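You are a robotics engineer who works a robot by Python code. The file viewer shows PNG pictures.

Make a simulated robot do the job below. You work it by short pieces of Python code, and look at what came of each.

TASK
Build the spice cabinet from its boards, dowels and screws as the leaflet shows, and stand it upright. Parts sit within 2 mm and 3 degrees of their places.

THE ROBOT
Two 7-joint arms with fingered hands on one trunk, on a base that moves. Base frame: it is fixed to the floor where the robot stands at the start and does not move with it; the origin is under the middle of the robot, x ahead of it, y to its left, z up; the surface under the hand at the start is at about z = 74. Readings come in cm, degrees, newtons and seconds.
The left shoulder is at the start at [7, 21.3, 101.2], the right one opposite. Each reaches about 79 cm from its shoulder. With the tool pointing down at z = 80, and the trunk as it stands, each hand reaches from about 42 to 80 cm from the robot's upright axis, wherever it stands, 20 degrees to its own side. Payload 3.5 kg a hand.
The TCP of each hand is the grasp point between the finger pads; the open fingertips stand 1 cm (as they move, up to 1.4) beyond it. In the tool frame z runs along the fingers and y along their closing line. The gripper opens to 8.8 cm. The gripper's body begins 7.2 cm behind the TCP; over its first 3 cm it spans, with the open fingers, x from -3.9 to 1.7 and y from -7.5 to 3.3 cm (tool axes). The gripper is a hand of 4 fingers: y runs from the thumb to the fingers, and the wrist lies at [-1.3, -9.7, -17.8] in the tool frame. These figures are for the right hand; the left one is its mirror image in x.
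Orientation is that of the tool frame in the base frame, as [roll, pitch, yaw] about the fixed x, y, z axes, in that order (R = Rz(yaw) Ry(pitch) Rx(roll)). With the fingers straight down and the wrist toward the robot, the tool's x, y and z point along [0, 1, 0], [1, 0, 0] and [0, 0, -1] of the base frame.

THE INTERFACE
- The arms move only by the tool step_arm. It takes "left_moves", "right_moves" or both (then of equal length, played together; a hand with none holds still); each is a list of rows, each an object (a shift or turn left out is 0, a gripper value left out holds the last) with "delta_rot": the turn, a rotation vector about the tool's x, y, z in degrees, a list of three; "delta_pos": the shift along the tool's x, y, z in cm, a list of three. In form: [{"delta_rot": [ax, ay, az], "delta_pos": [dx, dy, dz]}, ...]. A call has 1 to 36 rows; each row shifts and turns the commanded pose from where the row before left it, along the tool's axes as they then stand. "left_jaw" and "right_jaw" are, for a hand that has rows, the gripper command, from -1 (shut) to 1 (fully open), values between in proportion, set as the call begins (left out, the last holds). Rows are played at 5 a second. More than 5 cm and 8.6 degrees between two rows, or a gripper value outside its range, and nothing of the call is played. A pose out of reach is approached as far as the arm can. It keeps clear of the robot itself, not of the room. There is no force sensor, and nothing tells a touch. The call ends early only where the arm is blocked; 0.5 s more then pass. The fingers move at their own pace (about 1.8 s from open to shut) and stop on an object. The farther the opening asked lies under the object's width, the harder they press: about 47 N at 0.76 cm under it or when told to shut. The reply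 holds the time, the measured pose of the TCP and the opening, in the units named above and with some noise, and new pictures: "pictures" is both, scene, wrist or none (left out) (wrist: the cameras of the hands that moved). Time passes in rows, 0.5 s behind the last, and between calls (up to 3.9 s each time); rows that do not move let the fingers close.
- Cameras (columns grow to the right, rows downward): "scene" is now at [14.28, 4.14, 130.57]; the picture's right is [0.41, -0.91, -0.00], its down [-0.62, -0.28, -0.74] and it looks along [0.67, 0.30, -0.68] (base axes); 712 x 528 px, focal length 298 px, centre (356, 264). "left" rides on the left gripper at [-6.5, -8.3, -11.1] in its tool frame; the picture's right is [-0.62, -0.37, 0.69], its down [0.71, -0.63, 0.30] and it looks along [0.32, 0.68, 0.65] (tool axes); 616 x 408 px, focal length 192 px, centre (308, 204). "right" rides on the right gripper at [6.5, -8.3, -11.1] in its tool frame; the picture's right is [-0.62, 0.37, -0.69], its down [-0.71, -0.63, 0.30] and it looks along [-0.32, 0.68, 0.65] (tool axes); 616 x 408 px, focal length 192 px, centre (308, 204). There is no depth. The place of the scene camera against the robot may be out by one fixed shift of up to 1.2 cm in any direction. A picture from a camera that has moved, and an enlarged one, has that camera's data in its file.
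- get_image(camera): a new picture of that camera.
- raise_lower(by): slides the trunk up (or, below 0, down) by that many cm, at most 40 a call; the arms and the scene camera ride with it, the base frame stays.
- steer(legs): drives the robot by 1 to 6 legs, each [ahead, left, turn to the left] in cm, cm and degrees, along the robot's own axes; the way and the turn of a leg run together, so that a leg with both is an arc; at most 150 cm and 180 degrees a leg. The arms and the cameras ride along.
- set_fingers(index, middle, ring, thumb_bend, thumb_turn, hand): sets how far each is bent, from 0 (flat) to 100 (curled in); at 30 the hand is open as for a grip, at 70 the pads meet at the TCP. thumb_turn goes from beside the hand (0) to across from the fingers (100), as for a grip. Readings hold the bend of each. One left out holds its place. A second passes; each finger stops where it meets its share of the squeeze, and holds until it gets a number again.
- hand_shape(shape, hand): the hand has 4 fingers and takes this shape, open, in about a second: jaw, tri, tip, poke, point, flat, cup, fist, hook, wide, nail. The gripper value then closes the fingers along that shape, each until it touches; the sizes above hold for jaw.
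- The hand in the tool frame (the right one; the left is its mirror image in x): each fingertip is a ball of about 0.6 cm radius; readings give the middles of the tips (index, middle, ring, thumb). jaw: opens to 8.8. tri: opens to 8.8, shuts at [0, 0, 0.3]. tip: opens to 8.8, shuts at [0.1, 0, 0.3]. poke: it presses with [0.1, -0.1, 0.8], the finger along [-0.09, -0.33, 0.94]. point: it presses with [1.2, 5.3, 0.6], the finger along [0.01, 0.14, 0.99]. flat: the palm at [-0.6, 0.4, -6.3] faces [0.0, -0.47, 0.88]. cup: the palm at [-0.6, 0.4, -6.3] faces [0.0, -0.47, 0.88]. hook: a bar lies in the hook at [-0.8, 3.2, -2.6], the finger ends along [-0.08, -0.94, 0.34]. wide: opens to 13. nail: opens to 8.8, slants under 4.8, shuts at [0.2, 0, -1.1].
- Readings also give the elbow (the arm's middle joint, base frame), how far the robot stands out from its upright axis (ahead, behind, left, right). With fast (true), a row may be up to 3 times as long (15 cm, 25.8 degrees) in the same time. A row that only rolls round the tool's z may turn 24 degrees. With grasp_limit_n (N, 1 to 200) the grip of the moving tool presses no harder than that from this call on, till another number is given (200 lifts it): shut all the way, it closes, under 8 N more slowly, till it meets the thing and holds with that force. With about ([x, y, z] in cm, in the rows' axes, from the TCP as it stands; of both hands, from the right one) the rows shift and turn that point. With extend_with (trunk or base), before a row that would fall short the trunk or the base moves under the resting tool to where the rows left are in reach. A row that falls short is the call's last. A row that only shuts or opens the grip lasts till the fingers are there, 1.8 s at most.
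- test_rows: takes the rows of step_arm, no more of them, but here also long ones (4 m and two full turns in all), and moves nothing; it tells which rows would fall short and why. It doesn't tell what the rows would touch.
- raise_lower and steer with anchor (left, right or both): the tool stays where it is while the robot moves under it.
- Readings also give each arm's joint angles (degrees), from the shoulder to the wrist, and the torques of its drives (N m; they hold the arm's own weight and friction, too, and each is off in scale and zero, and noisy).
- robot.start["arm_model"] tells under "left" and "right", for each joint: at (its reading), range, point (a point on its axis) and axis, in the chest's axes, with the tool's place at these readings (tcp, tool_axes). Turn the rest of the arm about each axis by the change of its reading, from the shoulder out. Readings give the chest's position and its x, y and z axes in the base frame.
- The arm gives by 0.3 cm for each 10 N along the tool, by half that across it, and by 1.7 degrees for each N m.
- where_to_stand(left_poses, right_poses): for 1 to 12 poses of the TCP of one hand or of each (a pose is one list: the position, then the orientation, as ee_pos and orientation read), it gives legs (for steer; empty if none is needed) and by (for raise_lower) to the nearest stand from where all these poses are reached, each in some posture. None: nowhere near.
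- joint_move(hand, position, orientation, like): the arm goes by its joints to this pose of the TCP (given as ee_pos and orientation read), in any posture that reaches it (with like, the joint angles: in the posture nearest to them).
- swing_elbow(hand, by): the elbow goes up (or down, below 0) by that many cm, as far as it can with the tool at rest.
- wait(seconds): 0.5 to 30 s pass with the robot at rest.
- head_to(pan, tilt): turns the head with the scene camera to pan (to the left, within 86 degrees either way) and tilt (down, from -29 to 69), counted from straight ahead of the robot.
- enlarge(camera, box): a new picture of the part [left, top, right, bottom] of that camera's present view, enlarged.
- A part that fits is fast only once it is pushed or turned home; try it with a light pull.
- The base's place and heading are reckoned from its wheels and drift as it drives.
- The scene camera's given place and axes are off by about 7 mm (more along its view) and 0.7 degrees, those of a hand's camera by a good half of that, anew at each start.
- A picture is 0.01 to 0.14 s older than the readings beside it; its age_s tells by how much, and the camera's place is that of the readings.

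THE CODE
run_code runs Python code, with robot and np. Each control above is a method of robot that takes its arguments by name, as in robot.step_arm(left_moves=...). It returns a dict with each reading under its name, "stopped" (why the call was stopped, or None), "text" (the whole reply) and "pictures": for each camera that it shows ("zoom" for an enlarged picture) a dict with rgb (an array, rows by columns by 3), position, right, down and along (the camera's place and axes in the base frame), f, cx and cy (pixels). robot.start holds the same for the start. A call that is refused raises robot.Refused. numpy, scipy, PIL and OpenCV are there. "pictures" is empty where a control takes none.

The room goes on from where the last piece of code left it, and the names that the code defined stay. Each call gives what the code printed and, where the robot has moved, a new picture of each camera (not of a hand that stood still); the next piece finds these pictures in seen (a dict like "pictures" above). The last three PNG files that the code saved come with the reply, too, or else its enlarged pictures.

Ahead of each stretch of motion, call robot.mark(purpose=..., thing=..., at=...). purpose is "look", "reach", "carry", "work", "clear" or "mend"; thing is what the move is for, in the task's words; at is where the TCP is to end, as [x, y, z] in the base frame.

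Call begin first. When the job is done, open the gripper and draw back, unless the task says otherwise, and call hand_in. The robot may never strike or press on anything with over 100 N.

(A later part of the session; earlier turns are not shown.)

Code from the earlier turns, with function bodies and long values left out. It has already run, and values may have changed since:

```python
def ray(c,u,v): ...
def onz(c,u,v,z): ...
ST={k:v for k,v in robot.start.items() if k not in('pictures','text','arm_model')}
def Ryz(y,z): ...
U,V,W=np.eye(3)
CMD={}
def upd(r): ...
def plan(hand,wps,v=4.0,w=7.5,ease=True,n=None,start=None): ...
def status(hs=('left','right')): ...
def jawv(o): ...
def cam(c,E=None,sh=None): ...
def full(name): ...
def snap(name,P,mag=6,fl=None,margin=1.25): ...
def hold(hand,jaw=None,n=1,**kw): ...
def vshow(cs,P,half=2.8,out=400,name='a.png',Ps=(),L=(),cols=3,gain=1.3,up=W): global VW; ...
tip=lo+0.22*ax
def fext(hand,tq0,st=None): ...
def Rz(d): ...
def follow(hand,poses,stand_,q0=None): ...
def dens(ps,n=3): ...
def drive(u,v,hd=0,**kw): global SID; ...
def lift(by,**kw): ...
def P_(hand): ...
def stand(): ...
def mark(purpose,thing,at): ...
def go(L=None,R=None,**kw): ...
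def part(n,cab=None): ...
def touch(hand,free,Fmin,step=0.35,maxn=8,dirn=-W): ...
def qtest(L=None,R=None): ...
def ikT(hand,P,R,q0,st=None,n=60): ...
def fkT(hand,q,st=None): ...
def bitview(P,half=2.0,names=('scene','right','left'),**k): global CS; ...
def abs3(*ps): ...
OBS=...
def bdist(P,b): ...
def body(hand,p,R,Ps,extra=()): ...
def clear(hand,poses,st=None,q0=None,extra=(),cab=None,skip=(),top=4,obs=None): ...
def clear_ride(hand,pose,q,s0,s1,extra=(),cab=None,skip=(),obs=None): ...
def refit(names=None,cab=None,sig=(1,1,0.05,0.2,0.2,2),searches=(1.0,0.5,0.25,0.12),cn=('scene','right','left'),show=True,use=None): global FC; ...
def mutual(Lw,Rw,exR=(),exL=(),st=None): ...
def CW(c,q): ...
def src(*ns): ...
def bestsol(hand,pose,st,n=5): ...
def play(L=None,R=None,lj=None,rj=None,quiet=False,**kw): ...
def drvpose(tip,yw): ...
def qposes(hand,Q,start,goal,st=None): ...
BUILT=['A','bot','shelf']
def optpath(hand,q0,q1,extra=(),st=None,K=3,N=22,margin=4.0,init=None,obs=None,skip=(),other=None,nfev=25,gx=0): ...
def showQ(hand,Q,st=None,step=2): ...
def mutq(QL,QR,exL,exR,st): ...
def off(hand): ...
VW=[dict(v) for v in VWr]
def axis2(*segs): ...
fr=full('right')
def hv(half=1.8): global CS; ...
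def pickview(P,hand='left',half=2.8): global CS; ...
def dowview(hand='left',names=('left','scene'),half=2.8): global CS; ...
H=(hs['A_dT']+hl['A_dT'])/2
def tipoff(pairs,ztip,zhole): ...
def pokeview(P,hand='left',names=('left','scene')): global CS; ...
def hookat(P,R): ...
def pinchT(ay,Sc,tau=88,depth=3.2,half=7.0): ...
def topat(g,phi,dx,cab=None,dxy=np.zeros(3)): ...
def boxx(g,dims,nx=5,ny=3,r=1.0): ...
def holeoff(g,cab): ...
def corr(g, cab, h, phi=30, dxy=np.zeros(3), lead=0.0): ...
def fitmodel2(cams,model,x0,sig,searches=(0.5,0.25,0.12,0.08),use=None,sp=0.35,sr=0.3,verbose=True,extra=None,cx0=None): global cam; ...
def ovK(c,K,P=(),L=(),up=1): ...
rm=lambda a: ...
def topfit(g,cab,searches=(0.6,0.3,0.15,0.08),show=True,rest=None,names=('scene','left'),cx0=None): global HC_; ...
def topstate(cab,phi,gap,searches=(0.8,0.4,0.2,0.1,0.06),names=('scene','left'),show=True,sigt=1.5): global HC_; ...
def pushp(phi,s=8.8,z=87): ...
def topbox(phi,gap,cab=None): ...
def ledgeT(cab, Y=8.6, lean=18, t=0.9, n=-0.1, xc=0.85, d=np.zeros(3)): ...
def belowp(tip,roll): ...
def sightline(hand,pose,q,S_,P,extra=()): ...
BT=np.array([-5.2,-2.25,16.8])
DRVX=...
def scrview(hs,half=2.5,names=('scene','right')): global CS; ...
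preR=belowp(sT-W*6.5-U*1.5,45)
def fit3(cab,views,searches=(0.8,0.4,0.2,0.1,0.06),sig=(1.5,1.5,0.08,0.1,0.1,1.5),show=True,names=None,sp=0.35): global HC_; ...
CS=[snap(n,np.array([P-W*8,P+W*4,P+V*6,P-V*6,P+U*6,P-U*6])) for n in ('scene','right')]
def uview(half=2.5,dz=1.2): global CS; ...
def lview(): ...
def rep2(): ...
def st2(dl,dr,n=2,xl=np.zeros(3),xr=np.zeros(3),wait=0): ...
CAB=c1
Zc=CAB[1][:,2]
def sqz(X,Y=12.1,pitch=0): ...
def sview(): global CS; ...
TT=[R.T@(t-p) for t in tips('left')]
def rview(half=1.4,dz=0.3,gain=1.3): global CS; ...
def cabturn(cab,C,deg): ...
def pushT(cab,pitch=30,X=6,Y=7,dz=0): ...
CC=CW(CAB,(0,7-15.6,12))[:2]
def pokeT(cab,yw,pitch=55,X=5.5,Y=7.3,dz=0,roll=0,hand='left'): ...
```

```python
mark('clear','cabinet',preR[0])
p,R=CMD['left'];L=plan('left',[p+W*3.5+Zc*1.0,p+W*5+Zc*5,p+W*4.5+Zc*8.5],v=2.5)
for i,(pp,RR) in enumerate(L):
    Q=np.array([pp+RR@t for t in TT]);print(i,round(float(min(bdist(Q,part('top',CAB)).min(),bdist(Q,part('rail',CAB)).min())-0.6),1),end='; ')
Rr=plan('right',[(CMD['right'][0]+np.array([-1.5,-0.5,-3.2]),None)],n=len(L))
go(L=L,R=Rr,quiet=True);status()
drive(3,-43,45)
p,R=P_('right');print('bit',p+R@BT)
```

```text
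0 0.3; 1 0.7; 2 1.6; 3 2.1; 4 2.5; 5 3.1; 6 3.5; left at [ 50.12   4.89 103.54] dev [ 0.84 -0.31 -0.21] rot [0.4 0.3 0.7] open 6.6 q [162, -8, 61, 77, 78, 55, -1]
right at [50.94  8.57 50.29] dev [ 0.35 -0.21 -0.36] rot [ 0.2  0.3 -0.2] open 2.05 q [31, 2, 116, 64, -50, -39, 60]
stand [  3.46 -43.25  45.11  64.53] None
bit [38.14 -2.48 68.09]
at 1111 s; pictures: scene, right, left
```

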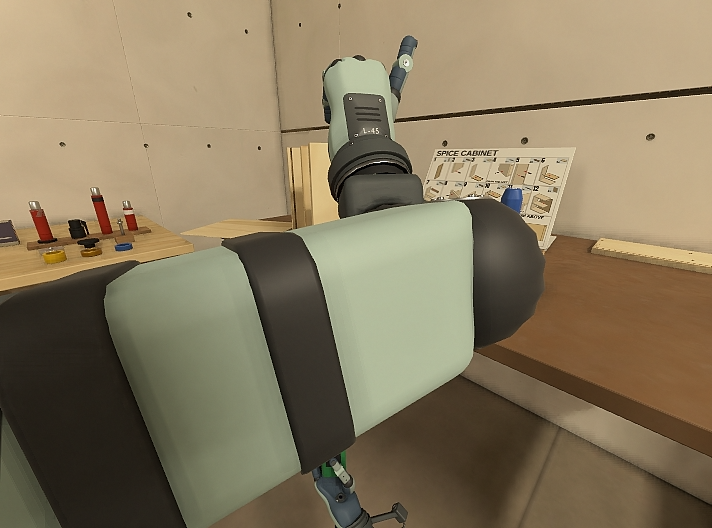

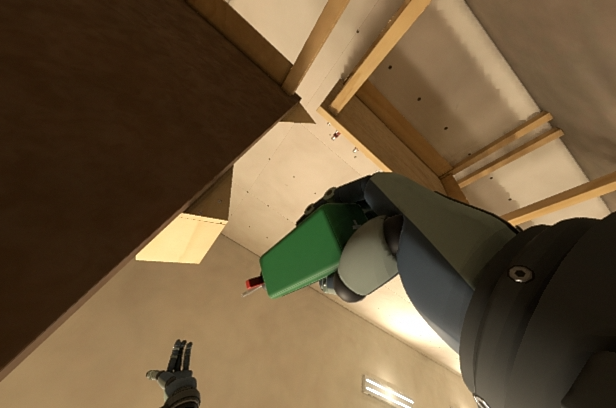

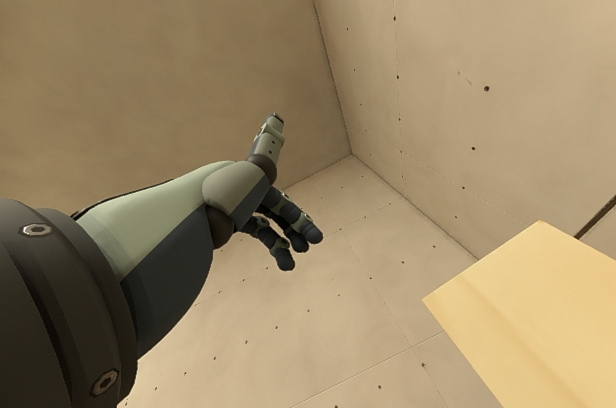

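```python
s0=stand();s1=s0[:3]+(s0[3]+40,);qR=np.array(ST['right_joint angles']);qL=np.array(ST['left_joint angles'])
ob=dict(OBS);ob.update({n:part(n,CAB) for n in BUILT});best={}
for dz in range(0,41,2):
    s=s0[:3]+(s0[3]+dz,);P,r,n=body('right',*fkT('right',qR,s),DRVX)
    for k,b in ob.items():
        d=bdist(P,b)-r;j=d.argmin()
        if k not in best or d[j]<best[k][0]: best[k]=(round(float(d[j]),1),k,n[j],dz)
print(sorted(best.values())[:3])
S6=(8,-26,40,s1[3])
gR=drvpose((73.9,-14.5,87.5),12);print('hover',gR[0],bestsol('right',gR,S6))
def tostand(T,sa,sb): 
    Q=Rz(sb[2]-sa[2]);return (np.array([sb[0],sb[1],sb[3]])+Q@(T[0]-np.array([sa[0],sa[1],sa[3]])),Q@T[1])
gR1=tostand(gR,S6,s1);print(gR1[0],gR1[0]+gR1[1]@BT)
q1,e=ikT('right',*gR1,np.array([142,59,64,85,72,-4,-46.]),s1);print(q1.round(),e)
clear_ride('right',gR1,q1,s1,S6,DRVX)
QR=optpath('right',qR,q1,DRVX,st=s1,init=[[64,42,89,96,-15,-24,66],[106,49,76,93,44,-44,52],[139,35,44,84,67,-39,2]],gx=3);showQ('right',QR,s1,3)
```

```text
[(6.0, 'table', 'cam', 30), (10.7, 'A', 'hand', 30), (10.7, 'top', 'hand', 40)]
hover [ 73.86 -12.77 105.15] (22, [148, 40, 44, 88, 61, -5, -15])
[ 67.88 -24.2  105.15] [ 68.07 -25.92  87.5 ]
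[145.  42.  50.  88.  65.  -2. -17.] 3.424170077123288e-05
right ride [(2.8, 'blue', 'drv', 8), (6.0, 'block', 'shaft', 8), (13.4, 'table', 'shaft', 0), (16.9, 'rack', 'shaft', 13)]
cost 27.0 [[59, 42, 97, 89, -10, -30, 64], [107, 45, 72, 87, 39, -45, 56], [134, 26, 47, 76, 69, -42, 13]]
[40. -2. 91.] x [ 0.98  0.07 -0.21] z [0.2  0.11 0.97] el [ 34. -41.  80.] [31, 2, 115, 64, -50, -39, 60]
[43. -3. 92.] x [ 0.95  0.31 -0.02] z [-0.12  0.43  0.9 ] el [ 46. -47.  86.] [44, 28, 105, 81, -28, -31, 63]
[44. -6. 91.] x [0.85 0.52 0.09] z [-0.46  0.65  0.6 ] el [ 52. -52.  95.] [65, 45, 94, 91, -3, -31, 65]
[46. -9. 93.] x [0.7  0.7  0.11] z [-0.71  0.68  0.18] el [ 53. -52. 105.] [94, 48, 80, 90, 26, -40, 62]
[ 49. -13.  94.] x [0.54 0.83 0.13] z [-0.78  0.55 -0.28] el [ 51. -49. 115.] [117, 39, 63, 83, 51, -48, 45]
[ 54. -18.  96.] x [0.28 0.95 0.16] z [-0.65  0.31 -0.69] el [ 47. -46. 121.] [132, 28, 49, 76, 67, -45, 19]
[ 61. -22. 100.] x [-0.03  0.98  0.19] z [-0.35  0.16 -0.92] el [ 46. -49. 124.] [140, 29, 45, 79, 70, -28, -2]
[ 68. -24. 105.] x [-0.3   0.93  0.2 ] z [ 0.05  0.22 -0.97] el [ 47. -56. 123.] [145, 42, 50, 88, 65, -2, -17]
at 1111 s; pictures: none, as the robot has not moved
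```

```python
gR=drvpose((73.9,-17.5,88.5),12);gR1=tostand(gR,S6,s1);q1,e=ikT('right',*gR1,q1,s1);clear_ride('right',gR1,q1,s1,S6,DRVX)
QR=optpath('right',qR,q1,DRVX,st=s1,init=[[59,42,97,89,-10,-30,64],[107,45,72,87,39,-45,56],[134,26,47,76,69,-42,13]],gx=3)
clear('right',[fkT('right',q,s1)[:2] for q in QR],s1,qR,DRVX)
gL=pokeT(CAB,30,62,X=9,dz=6);gL1=tostand(gL,S6,s1);qa,e=ikT('left',*gL1,np.array([78,18,63,120,-36,90,-104.]),s1);print(gL[0],gL1[0],qa.round(),e)
clear_ride('left',gL1,qa,s1,S6)
QL=optpath('left',qL,qa,st=s1);showQ('left',QL,s1,3);clear('left',[fkT('left',q,s1)[:2] for q in QL],s1,qL)
for dl in (0,5,10): mutq([QL[0]]*dl+list(QL),QR,(),DRVX,s1)
```

```text
right ride [(4.5, 'blue', 'drv', 11), (7.0, 'block', 'shaft', 12), (14.4, 'table', 'shaft', 0), (18.4, 'rack', 'shaft', 13)]
cost 27.4 [[59, 43, 96, 91, -11, -30, 65], [109, 47, 70, 89, 39, -46, 55], [137, 28, 44, 79, 68, -43, 12]]
right ikerr 0.0 [(4.0, 'blue', 'cam', 8), (4.0, 'table', 'wrist', 3), (5.7, 'block', 'wrist', 5), (10.4, 'top', 'hand', 1)] q [159, 38, 29, 93, 53, -10, -13]
[44.77 -1.82 82.59] [ 37.92 -15.89  82.59] [  77.   16.   71.  126.  -25.   99. -101.] 3.144102134471637e-05
left ride [(8.1, 'top', 'hand', 13), (9.8, 'rail', 'hand', 13), (10.9, 'table', 'tcp', 13), (11.9, 'A', 'tcp', 13)]
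cost 16.8 [[132, 18, 79, 102, 49, 82, -37], [106, 22, 89, 118, 26, 92, -67], [90, 22, 82, 123, -2, 94, -88]]
[ 39.  -6. 144.] x [-0.89  0.46  0.01] z [0.46 0.88 0.11] el [  5. -21. 132.] [162, -8, 61, 77, 78, 55, -1]
[ 43.  -2. 134.] x [-0.8   0.59  0.1 ] z [ 0.6   0.8  -0.01] el [  5. -10. 128.] [145, 9, 72, 92, 61, 72, -22]
[ 43.  -1. 125.] x [-0.75  0.65  0.08] z [ 0.65  0.76 -0.1 ] el [  5.  -2. 122.] [128, 19, 81, 105, 46, 84, -42]
[ 43.  -3. 116.] x [-0.7   0.71  0.08] z [ 0.67  0.7  -0.26] el [  6.   1. 115.] [113, 22, 87, 115, 32, 90, -59]
[ 43.  -6. 107.] x [-0.65  0.75  0.08] z [ 0.65  0.61 -0.44] el [  7.   3. 110.] [101, 23, 88, 120, 18, 93, -74]
[43. -8. 99.] x [-0.62  0.78  0.05] z [ 0.6   0.52 -0.61] el [  7.   3. 105.] [92, 23, 84, 123, 2, 94, -85]
[ 41. -11.  91.] x [-0.6   0.8   0.03] z [ 0.51  0.41 -0.76] el [  8.   2. 101.] [84, 20, 78, 125, -12, 96, -94]
[ 38. -16.  83.] x [-0.58  0.82 -0.  ] z [ 0.38  0.27 -0.88] el [ 9.  1. 97.] [77, 16, 71, 126, -25, 99, -101]
left ikerr 0.0 [(15.3, 'top', 'tcp', 13), (16.4, 'table', 'tcp', 21), (17.2, 'rail', 'tcp', 13), (20.1, 'block', 'tcp', 19)] q [67, 19, 86, 126, -1, 98, -91]
mutual (7.5, 'cam', 'drv', 13)
mutual (13.8, 'hand', 'cam', 16)
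mutual (13.8, 'cam', 'cam', 17)
at 1111 s; pictures: none, as the robot has not moved
```

```python
mark('carry','screwdriver',gR[0])
lift(40);s1=stand()
gR1=tostand(gR,S6,s1);gL1=tostand(gL,S6,s1)
Rr=plan('right',qposes('right',QR,CMD['right'],gR1,s1),v=4.5,w=7.8);Lr=plan('left',qposes('left',QL,CMD['left'],gL1,s1),v=4.2,w=7.5)
print(len(Rr),len(Lr));Lr=[CMD['left']]*max(0,len(Rr)-len(Lr))+Lr
mutual(Lr,Rr,DRVX);print(qtest(Lr,Rr))
```

```text
stand [  3.46 -43.26  45.11 104.75] None
28 18
mutual (12.2, 'cam', 'drv', 19)
(True, 'every row is in reach ')
at 1116 s; pictures: scene, right, left
```

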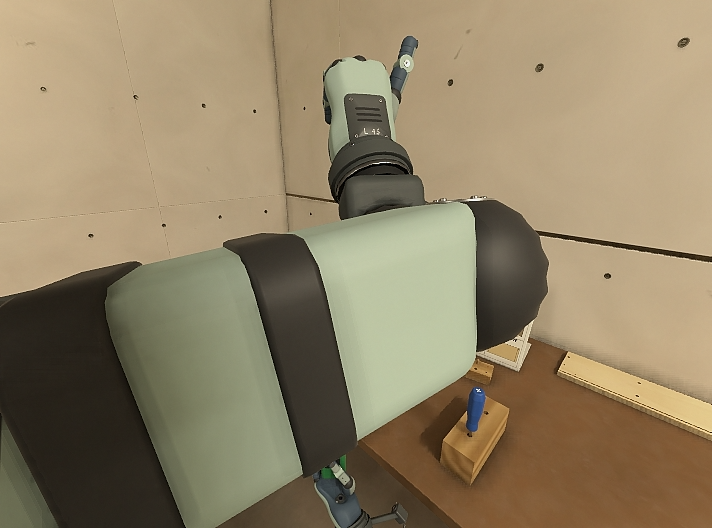

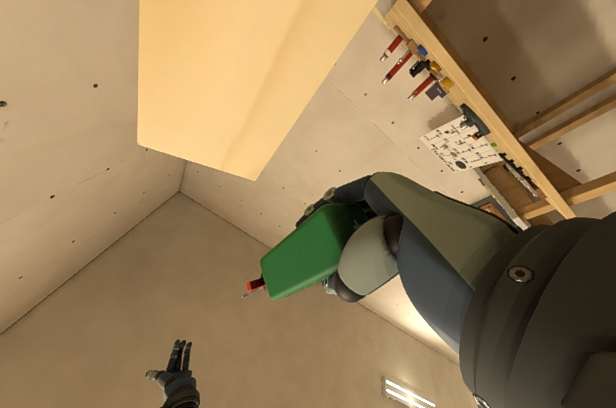

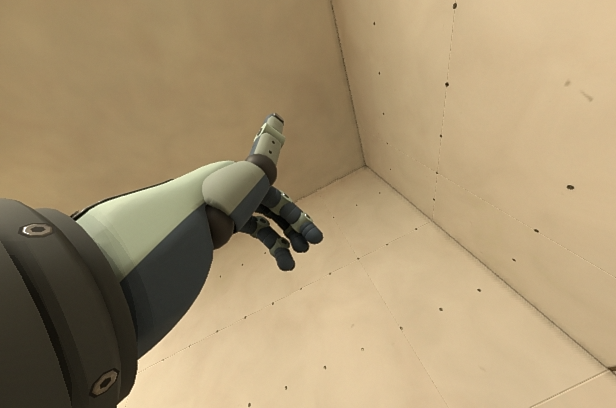

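```python
play(L=Lr,R=Rr,quiet=True);status()
upd(robot.head_to(pan=-15,tilt=42))
```

```text
left at [ 38.08 -15.46  82.35] dev [ 0.16  0.43 -0.46] rot [0.1 0.3 0.8] open 6.6 q [68, 18, 85, 125, -3, 99, -92]
right at [ 68.   -27.29 105.78] dev [-0.14 -0.09 -0.59] rot [ 0.   0.3 -0.2] open 2.06 q [159, 39, 29, 94, 54, -10, -13]
at 1126 s; pictures: scene, right, left
```

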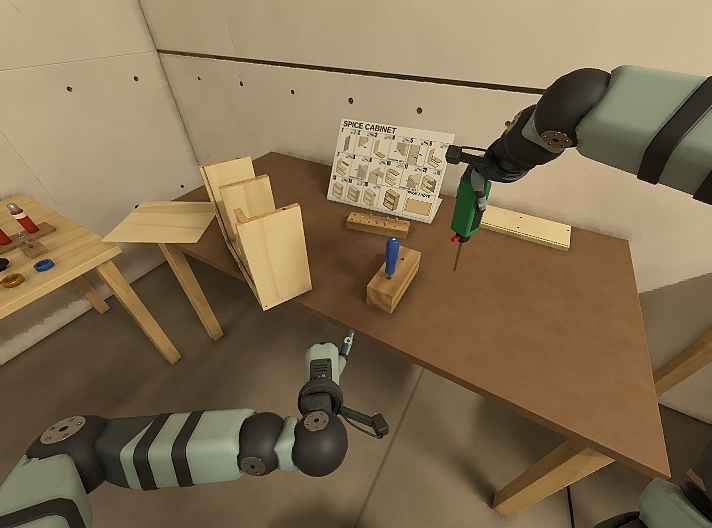

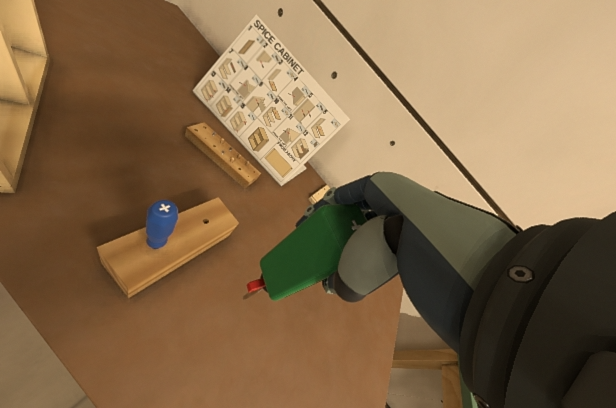

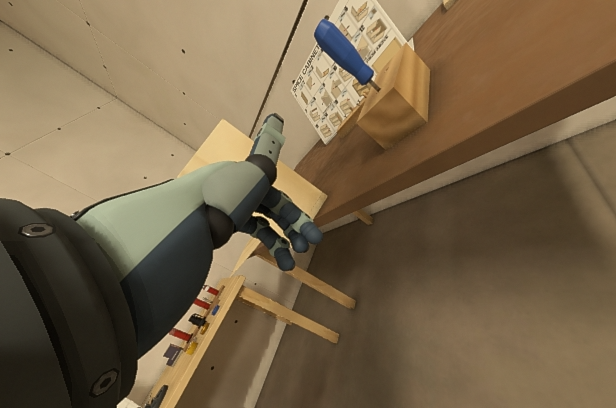

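```python
c=refit(cn=('scene',),sig=(1.5,1.5,0.05,0.1,0.1,2),searches=(1.5,0.8,0.4,0.2),show=False);print(c[0],CAB[0])
drive(*S6[:3]);status()
c=refit(cab=c,cn=('scene','left'),sig=(1.5,1.5,0.05,0.1,0.1,2),searches=(1.5,0.8,0.4,0.2,0.1));print(c[0])
import shutil
p,R=P_('right');print('bit',p+R@BT)
```

```text
fit [73.86 34.08 75.73  0.04 -0.07 -0.58] n 465 inl 227 edges 31 sd [0.03 0.05 0.03 0.05 0.05 0.04] shift 
yaw -27.58
[73.86 34.08 75.73] [73.2  34.1  75.67]
stand [  7.71 -26.15  39.91 104.45] None
left at [44.98 -1.5  82.38] dev [ 0.47  0.53 -0.43] rot [0.3 0.3 1. ] open 6.6 q [68, 18, 85, 125, -3, 99, -92]
right at [ 73.74 -15.81 105.95] dev [ 0.16  0.21 -0.42] rot [ 0.   0.4 -0.1] open 2.05 q [159, 39, 29, 94, 54, -10, -13]
fit [73.63 34.12 75.8   0.08  0.01  0.03] n 514 inl 219 edges 35 sd [0.02 0.03 0.03 0.04 0.04 0.04] shift 
yaw -27.55
[73.63 34.12 75.8 ]
bit [ 73.66 -17.52  88.3 ]
at 1128 s; pictures: scene, right, left, a.png
```

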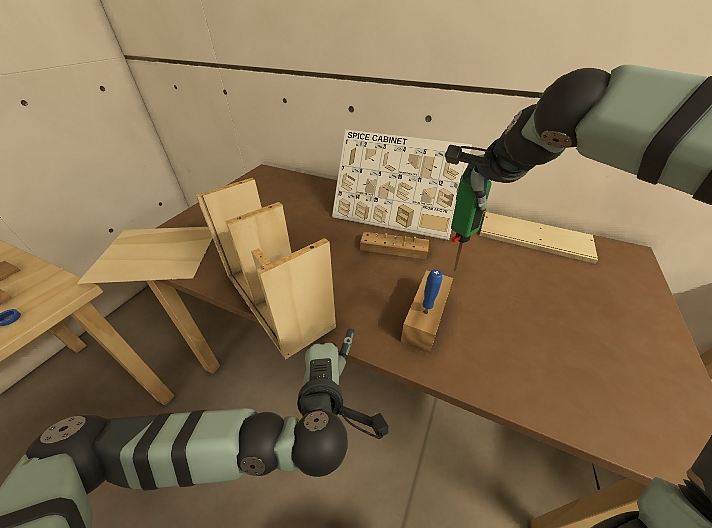

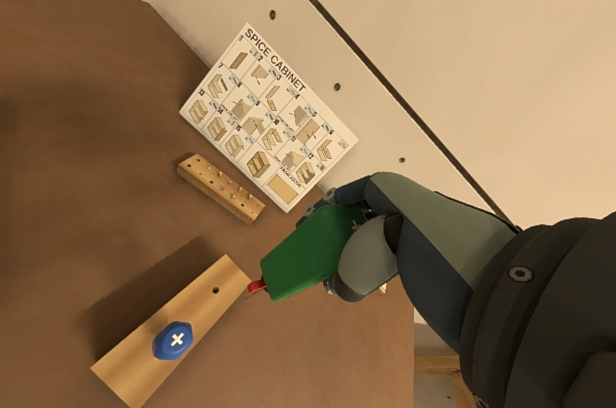

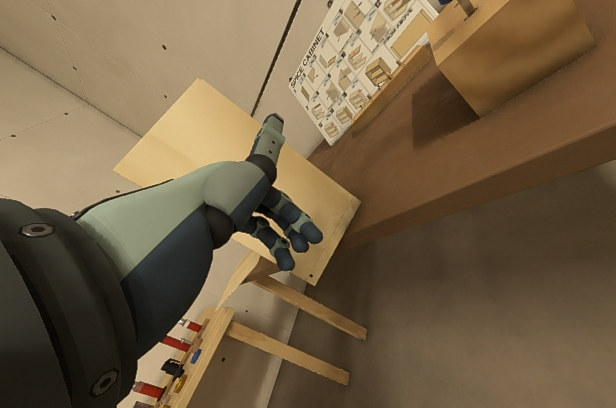

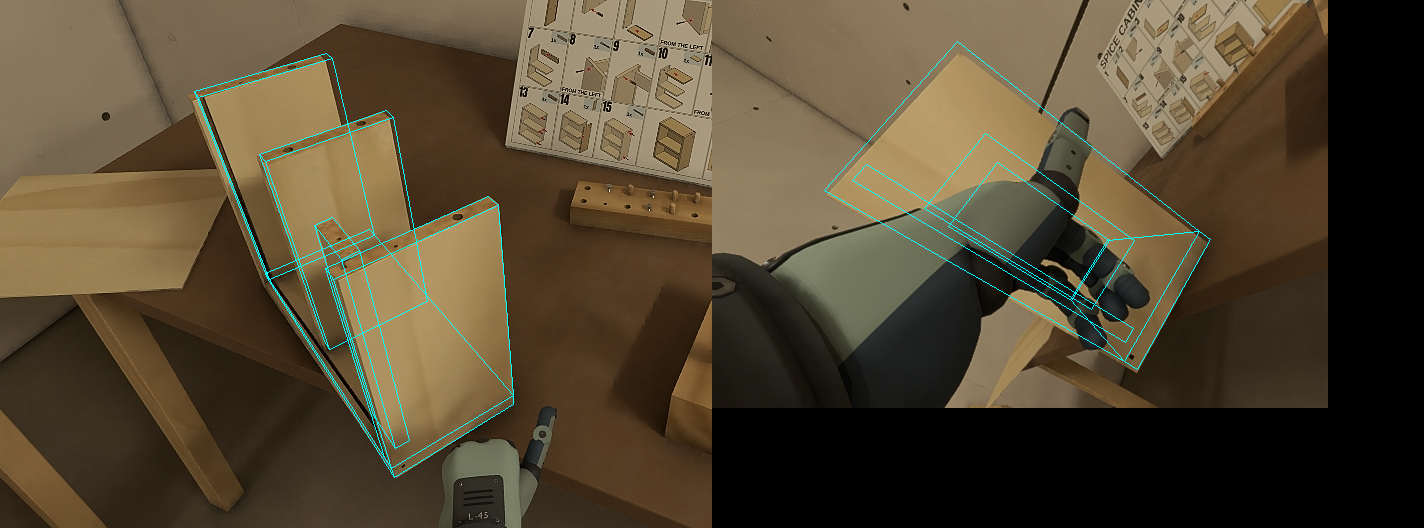

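```python
CAB=(c[0]*[1,1,0]+[0,0,75.67],Rz(-27.55+27.0)@CAB[1])
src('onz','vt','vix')
fr=full('right');H=onz(fr,[215,290],81.4);print(H)
p,R=P_('right');tip=p+R@BT
CS=[snap(n,np.array([H-W*2,tip+W*3,H+V*3,H-V*5])) for n in ('scene','right')];vshow(CS,(H+tip)/2,half=6,out=600,Ps=[H,tip])
```

```text
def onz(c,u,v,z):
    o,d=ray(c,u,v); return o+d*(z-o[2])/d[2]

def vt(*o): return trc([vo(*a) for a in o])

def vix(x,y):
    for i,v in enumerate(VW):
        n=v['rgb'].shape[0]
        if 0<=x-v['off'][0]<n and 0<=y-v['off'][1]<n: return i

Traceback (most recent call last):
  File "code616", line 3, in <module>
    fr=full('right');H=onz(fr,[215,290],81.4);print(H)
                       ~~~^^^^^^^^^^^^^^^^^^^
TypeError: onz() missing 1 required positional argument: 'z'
at 1128 s; pictures: none, as the robot has not moved
```

```python
fr=full('right');H=onz(fr,215,290,81.4);print(H)
p,R=P_('right');tip=p+R@BT
CS=[snap(n,np.array([H-W*2,tip+W*3,H+V*3,H-V*5])) for n in ('scene','right')];vshow(CS,(H+tip)/2,half=6,out=600,Ps=[H,tip])
```

```text
Traceback (most recent call last):
  File "code617", line 1, in <module>
    fr=full('right');H=onz(fr,215,290,81.4);print(H)
                       ~~~^^^^^^^^^^^^^^^^^
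  File "code6", line 12, in onz
    o,d=ray(c,u,v); return o+d*(z-o[2])/d[2]
        ~~~^^^^^^^
  File "code6", line 9, in ray
    d=np.array(c['along'])+(u-c['cx'])/c['f']*np.array(c['right'])+(v-c['cy'])/c['f']*np.array(c['down'])
               ~^^^^^^^^^
KeyError: 'along'
at 1128 s; pictures: none, as the robot has not moved
```

```python
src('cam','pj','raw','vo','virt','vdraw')
fr=full('right');H=onz(cam(fr),215,290,81.4);print(H)
p,R=P_('right');tip=p+R@BT
CS=[snap(n,np.array([H-W*2,tip+W*3,H+V*3,H-V*5])) for n in ('scene','right')];vshow(CS,(H+tip)/2,half=6,out=600,Ps=[H,tip])
```

```text
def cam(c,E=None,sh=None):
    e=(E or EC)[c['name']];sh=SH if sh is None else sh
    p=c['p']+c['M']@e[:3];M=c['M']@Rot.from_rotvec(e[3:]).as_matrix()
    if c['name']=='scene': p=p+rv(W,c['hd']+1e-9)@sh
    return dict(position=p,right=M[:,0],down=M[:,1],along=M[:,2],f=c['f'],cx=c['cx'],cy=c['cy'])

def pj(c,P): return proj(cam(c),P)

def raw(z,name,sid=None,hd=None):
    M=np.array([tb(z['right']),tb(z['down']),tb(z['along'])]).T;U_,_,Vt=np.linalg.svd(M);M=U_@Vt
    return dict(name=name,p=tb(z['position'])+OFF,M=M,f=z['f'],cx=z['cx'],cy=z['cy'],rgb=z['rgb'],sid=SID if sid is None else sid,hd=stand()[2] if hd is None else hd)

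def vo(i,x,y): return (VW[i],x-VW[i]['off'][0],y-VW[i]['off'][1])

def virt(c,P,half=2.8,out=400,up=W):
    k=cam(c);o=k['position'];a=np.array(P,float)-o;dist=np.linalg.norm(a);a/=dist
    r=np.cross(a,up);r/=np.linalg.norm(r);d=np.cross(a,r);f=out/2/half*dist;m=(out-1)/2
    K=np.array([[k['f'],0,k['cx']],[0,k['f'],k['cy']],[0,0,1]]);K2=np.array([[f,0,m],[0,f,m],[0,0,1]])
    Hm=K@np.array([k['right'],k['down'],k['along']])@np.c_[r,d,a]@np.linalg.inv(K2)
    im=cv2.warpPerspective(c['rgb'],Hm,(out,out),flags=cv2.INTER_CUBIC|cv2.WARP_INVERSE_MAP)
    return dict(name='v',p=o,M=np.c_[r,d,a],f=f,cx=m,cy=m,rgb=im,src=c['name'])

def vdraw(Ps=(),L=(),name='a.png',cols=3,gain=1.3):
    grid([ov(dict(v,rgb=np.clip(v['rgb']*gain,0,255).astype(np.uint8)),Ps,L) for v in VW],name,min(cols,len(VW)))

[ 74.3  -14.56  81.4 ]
at 1128 s; pictures: a.png
```

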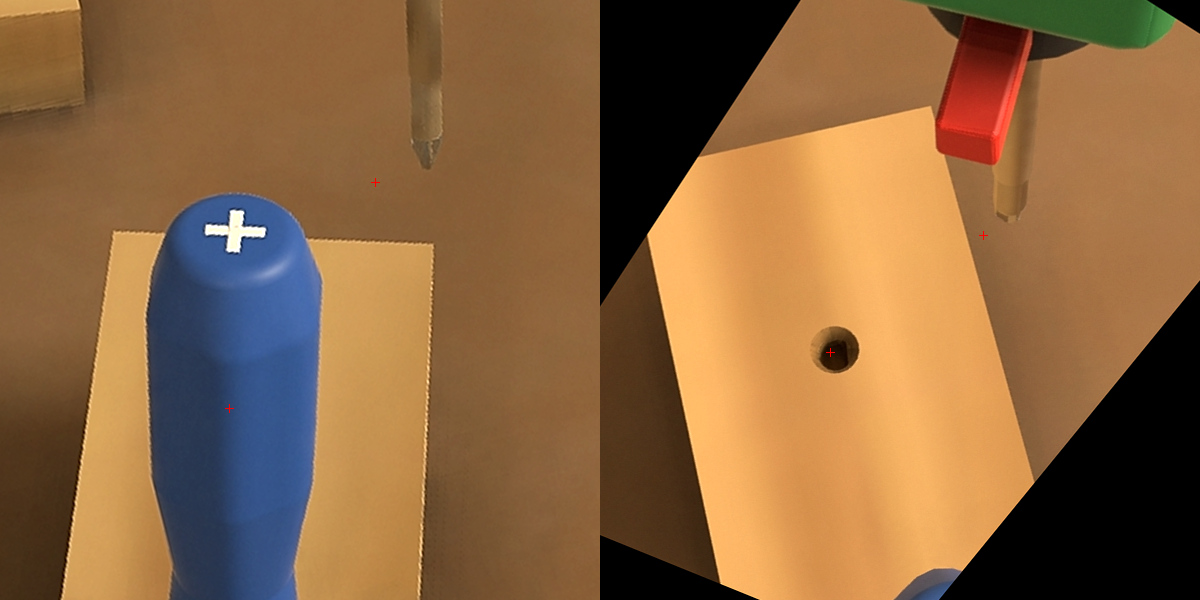

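```python
t1=abs3((428,168),(1009,220));H=onz(cam(VW[1]),834-600,349,81.4);print(H)
print('BT now',R.T@(t1-p))
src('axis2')
CS=[snap(n,np.array([t1-W*1,t1+W*9,t1+V*3,t1-V*3])) for n in ('scene','right')];vshow(CS,t1+W*4,half=5,out=600,Ps=[t1,t1+W*6])
```

```text
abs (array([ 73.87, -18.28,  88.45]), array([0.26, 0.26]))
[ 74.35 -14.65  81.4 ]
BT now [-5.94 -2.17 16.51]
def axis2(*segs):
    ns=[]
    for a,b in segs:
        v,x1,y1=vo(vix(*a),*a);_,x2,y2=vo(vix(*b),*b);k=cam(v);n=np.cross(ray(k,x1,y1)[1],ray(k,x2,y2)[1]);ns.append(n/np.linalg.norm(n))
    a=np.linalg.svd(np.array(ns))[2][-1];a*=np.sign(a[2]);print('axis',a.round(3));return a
at 1128 s; pictures: a.png
```

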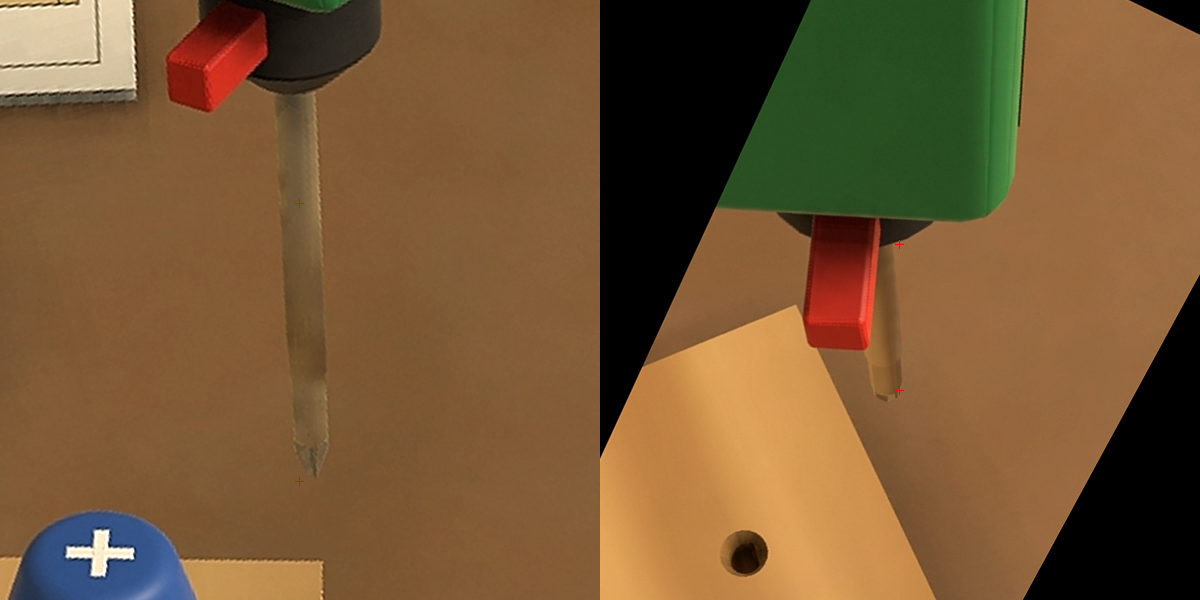

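```python
a=axis2(((295,100),(311,440)),((874,250),(887,392)))
BA=R.T@(-a);o_,d_=ray(cam(VW[1]),887-600,399);tR=o_+d_*((t1-o_)@d_)/(d_@d_);BT=R.T@(tR-p);print(BT,BA,tR)
mark('carry','screwdriver',drvpose((H[0],H[1],74.55),12)[0])
T=drvpose(H+W*1.2,12);Tc=(T[0]-off('right'),T[1])
T0=drvpose(H+W*4.5,12)
clear('right',[T,drvpose(H-W*6.8,12)],extra=DRVX[:2],skip=('block',))
go(R=plan('right',[(T0[0]-off('right'),T0[1]),Tc],v=1.8),quiet=True);status(('right',))
bitview(H+W*0.6,names=('scene','right','left'),half=2.5)
```

```text
axis [-0.02  0.04  1.  ]
[-5.68 -2.17 16.62] [-0.24 -0.09  0.97] [ 73.83 -18.01  88.39]
right ikerr 0.0 [(3.5, 'blue', 'palm', 1), (6.9, 'table', 'drv', 1), (12.2, 'rack', 'drv', 1), (14.8, 'top', 'cam', 1)] q [138, 46, 35, 98, 46, 8, -11]
right at [ 74.68 -13.   100.  ] dev [ 0.22  0.31 -0.64] rot [-0.1  0.3 -0.1] open 2.05 q [150, 40, 30, 95, 47, -4, -9]
at 1129 s; pictures: scene, right, a.png
```

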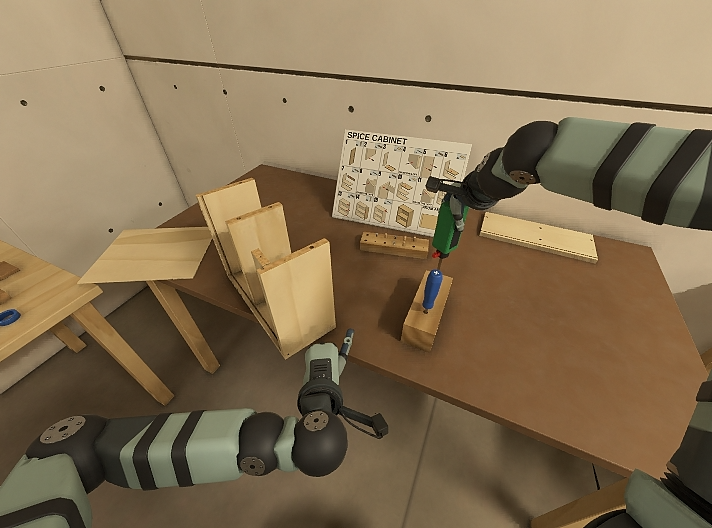

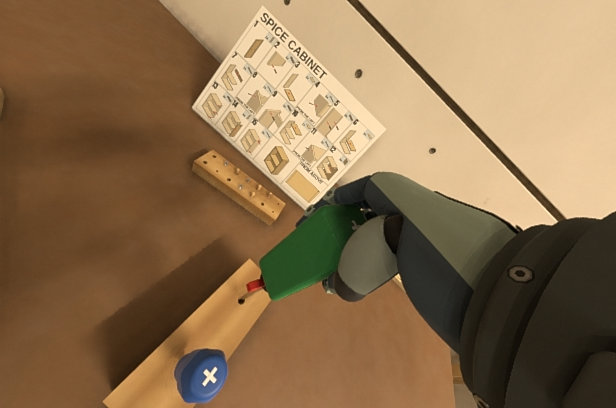

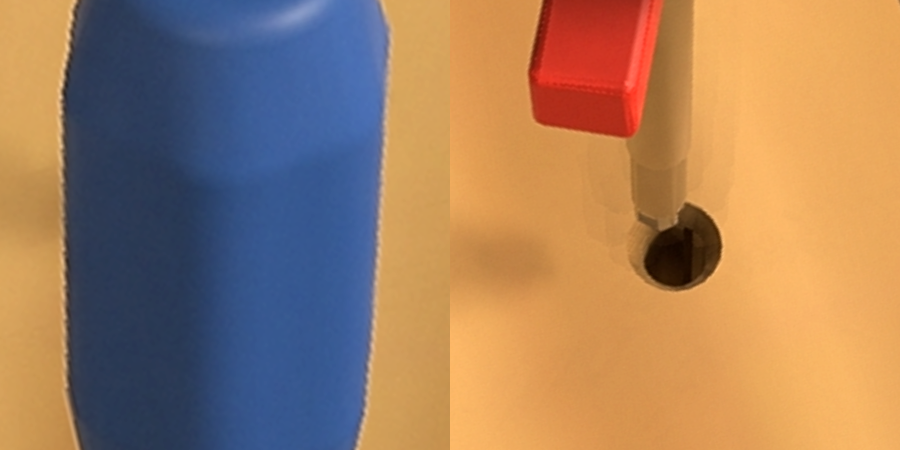

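```python
p,R=P_('right');tip=p+R@BT;k=cam(VW[1]);h=onz(k,675-450,246,81.4);t_=onz(k,662-450,226,tip[2]);d=(h-t_)*[1,1,0];print(tip,d)
tq=np.array(ST['right_joint torques']);p0=CMD['right'][0]
go(R=plan('right',[p0+d-W*0.6,p0+d-W*2.5],v=0.9),quiet=True);print(fext('right',tq).round(1),P_('right')[0]+P_('right')[1]@BT)
bitview(H+W*0.6,names=('right',),half=2.5)
```

```text
[ 74.3  -14.58  82.38] [ 0.05 -0.17 -0.  ]
[ 0.5  0.5 -0.9] [ 74.33 -14.75  79.77]
at 1131 s; pictures: scene, right, a.png
```

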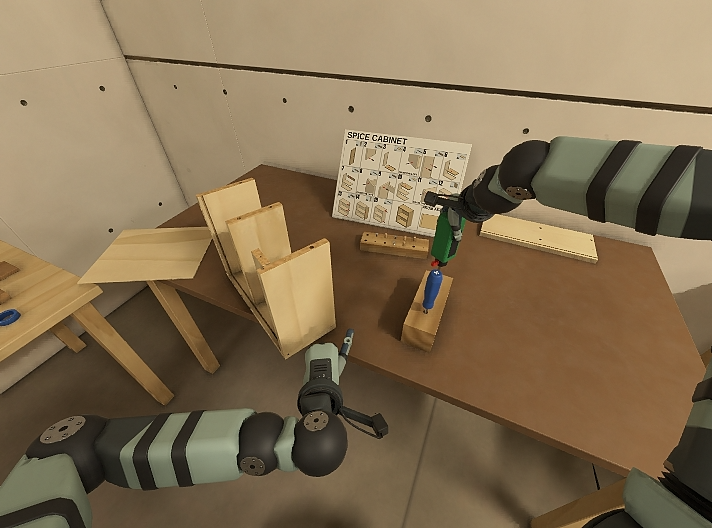

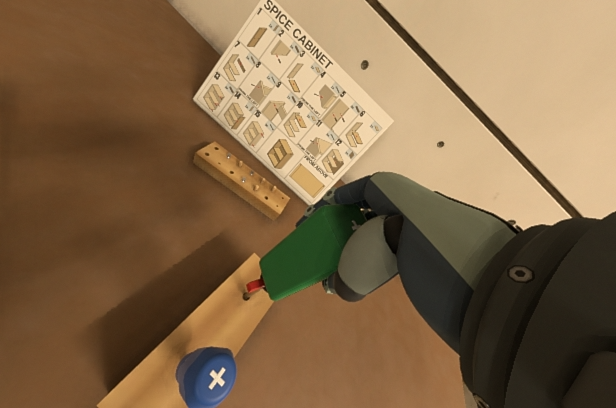

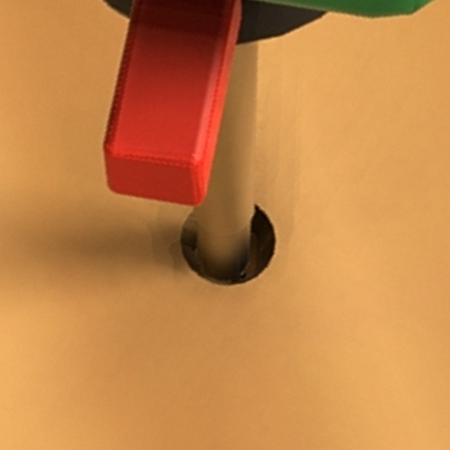

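```python
tq=touch('right',4.55,3.0,step=0.3,maxn=5);p,R=P_('right');print(p+R@BT);status(('right',))
CS=[snap(n,np.array([H-W*1,H+W*22,H+V*6,H-V*6])) for n in ('scene','right')];vshow(CS,[H+W*10,H+W*3],half=11,out=600)
```

```text
right 2 F [-0.22 -0.84  4.87] tip [ 75.34 -12.48  92.53]
[ 74.28 -14.81  74.73]
right at [ 74.57 -13.25  92.36] dev [ 0.05  0.23 -0.33] rot [-0.  0. -0.] open 2.05 q [144, 43, 27, 100, 41, 7, -8]
at 1134 s; pictures: scene, right, a.png
```

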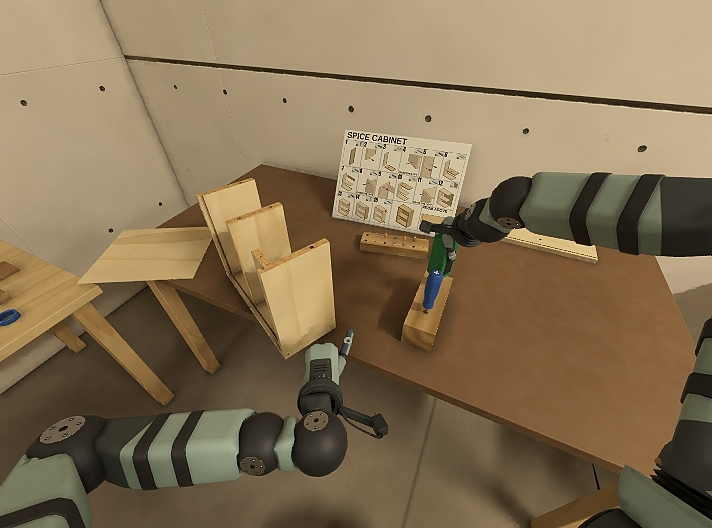

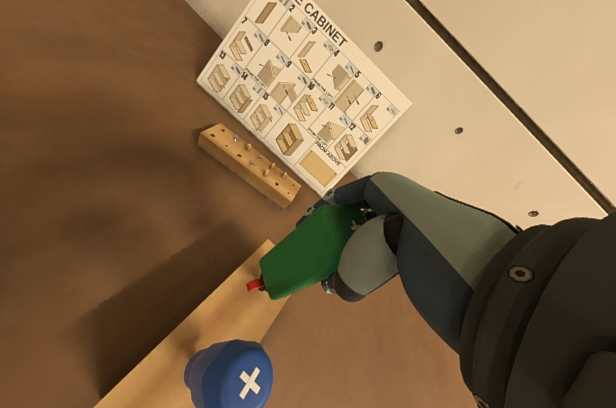

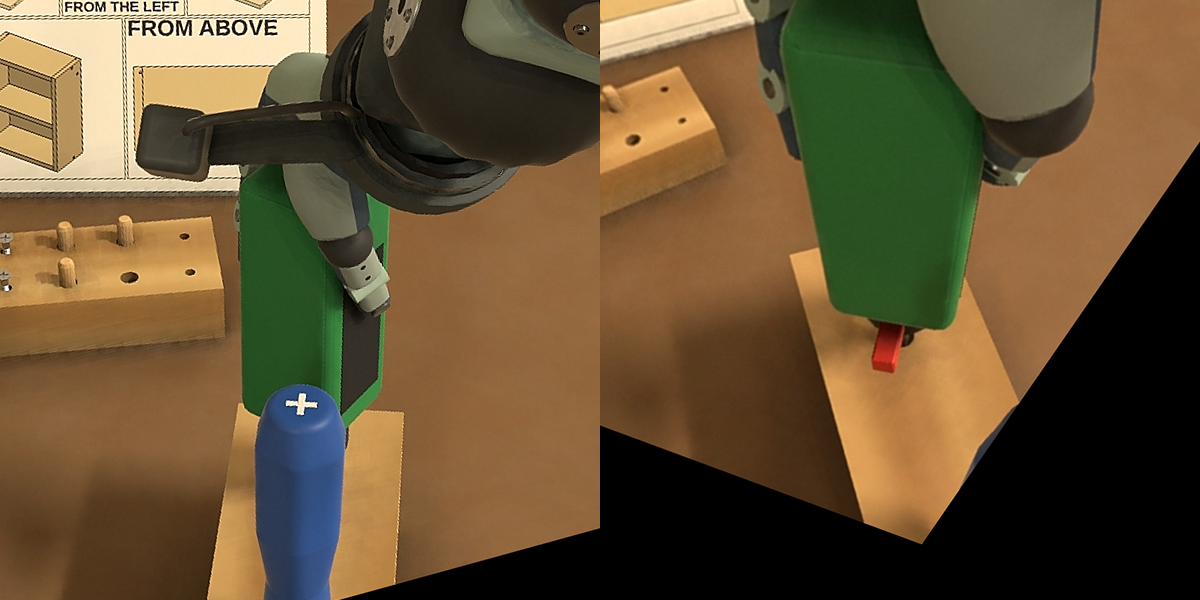

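```python
mark('clear','screwdriver',CMD['right'][0]+W*14)
hold('right',jawv(7.6),n=3,quiet=True)
p,R=CMD['right'];go(R=plan('right',[p+W*9],v=2.5),quiet=True)
upd(robot.hand_shape(shape='jaw',hand='left'))
CS=[snap(n,np.array([H-W*1,H+W*22,H+V*6,H-V*6])) for n in ('scene','right')];vshow(CS,[H+W*10,H+W*10],half=11,out=600);status()
```

```text
left at [44.99 -1.47 82.38] dev [ 0.48  0.56 -0.43] rot [0.3 0.3 0.9] open 8.12 q [68, 18, 85, 125, -3, 99, -92]
right at [ 74.6  -13.26 100.99] dev [ 0.08  0.22 -0.7 ] rot [ 0.   0.3 -0.1] open 7.76 q [152, 40, 30, 94, 48, -6, -10]
at 1139 s; pictures: scene, right, left, a.png
```

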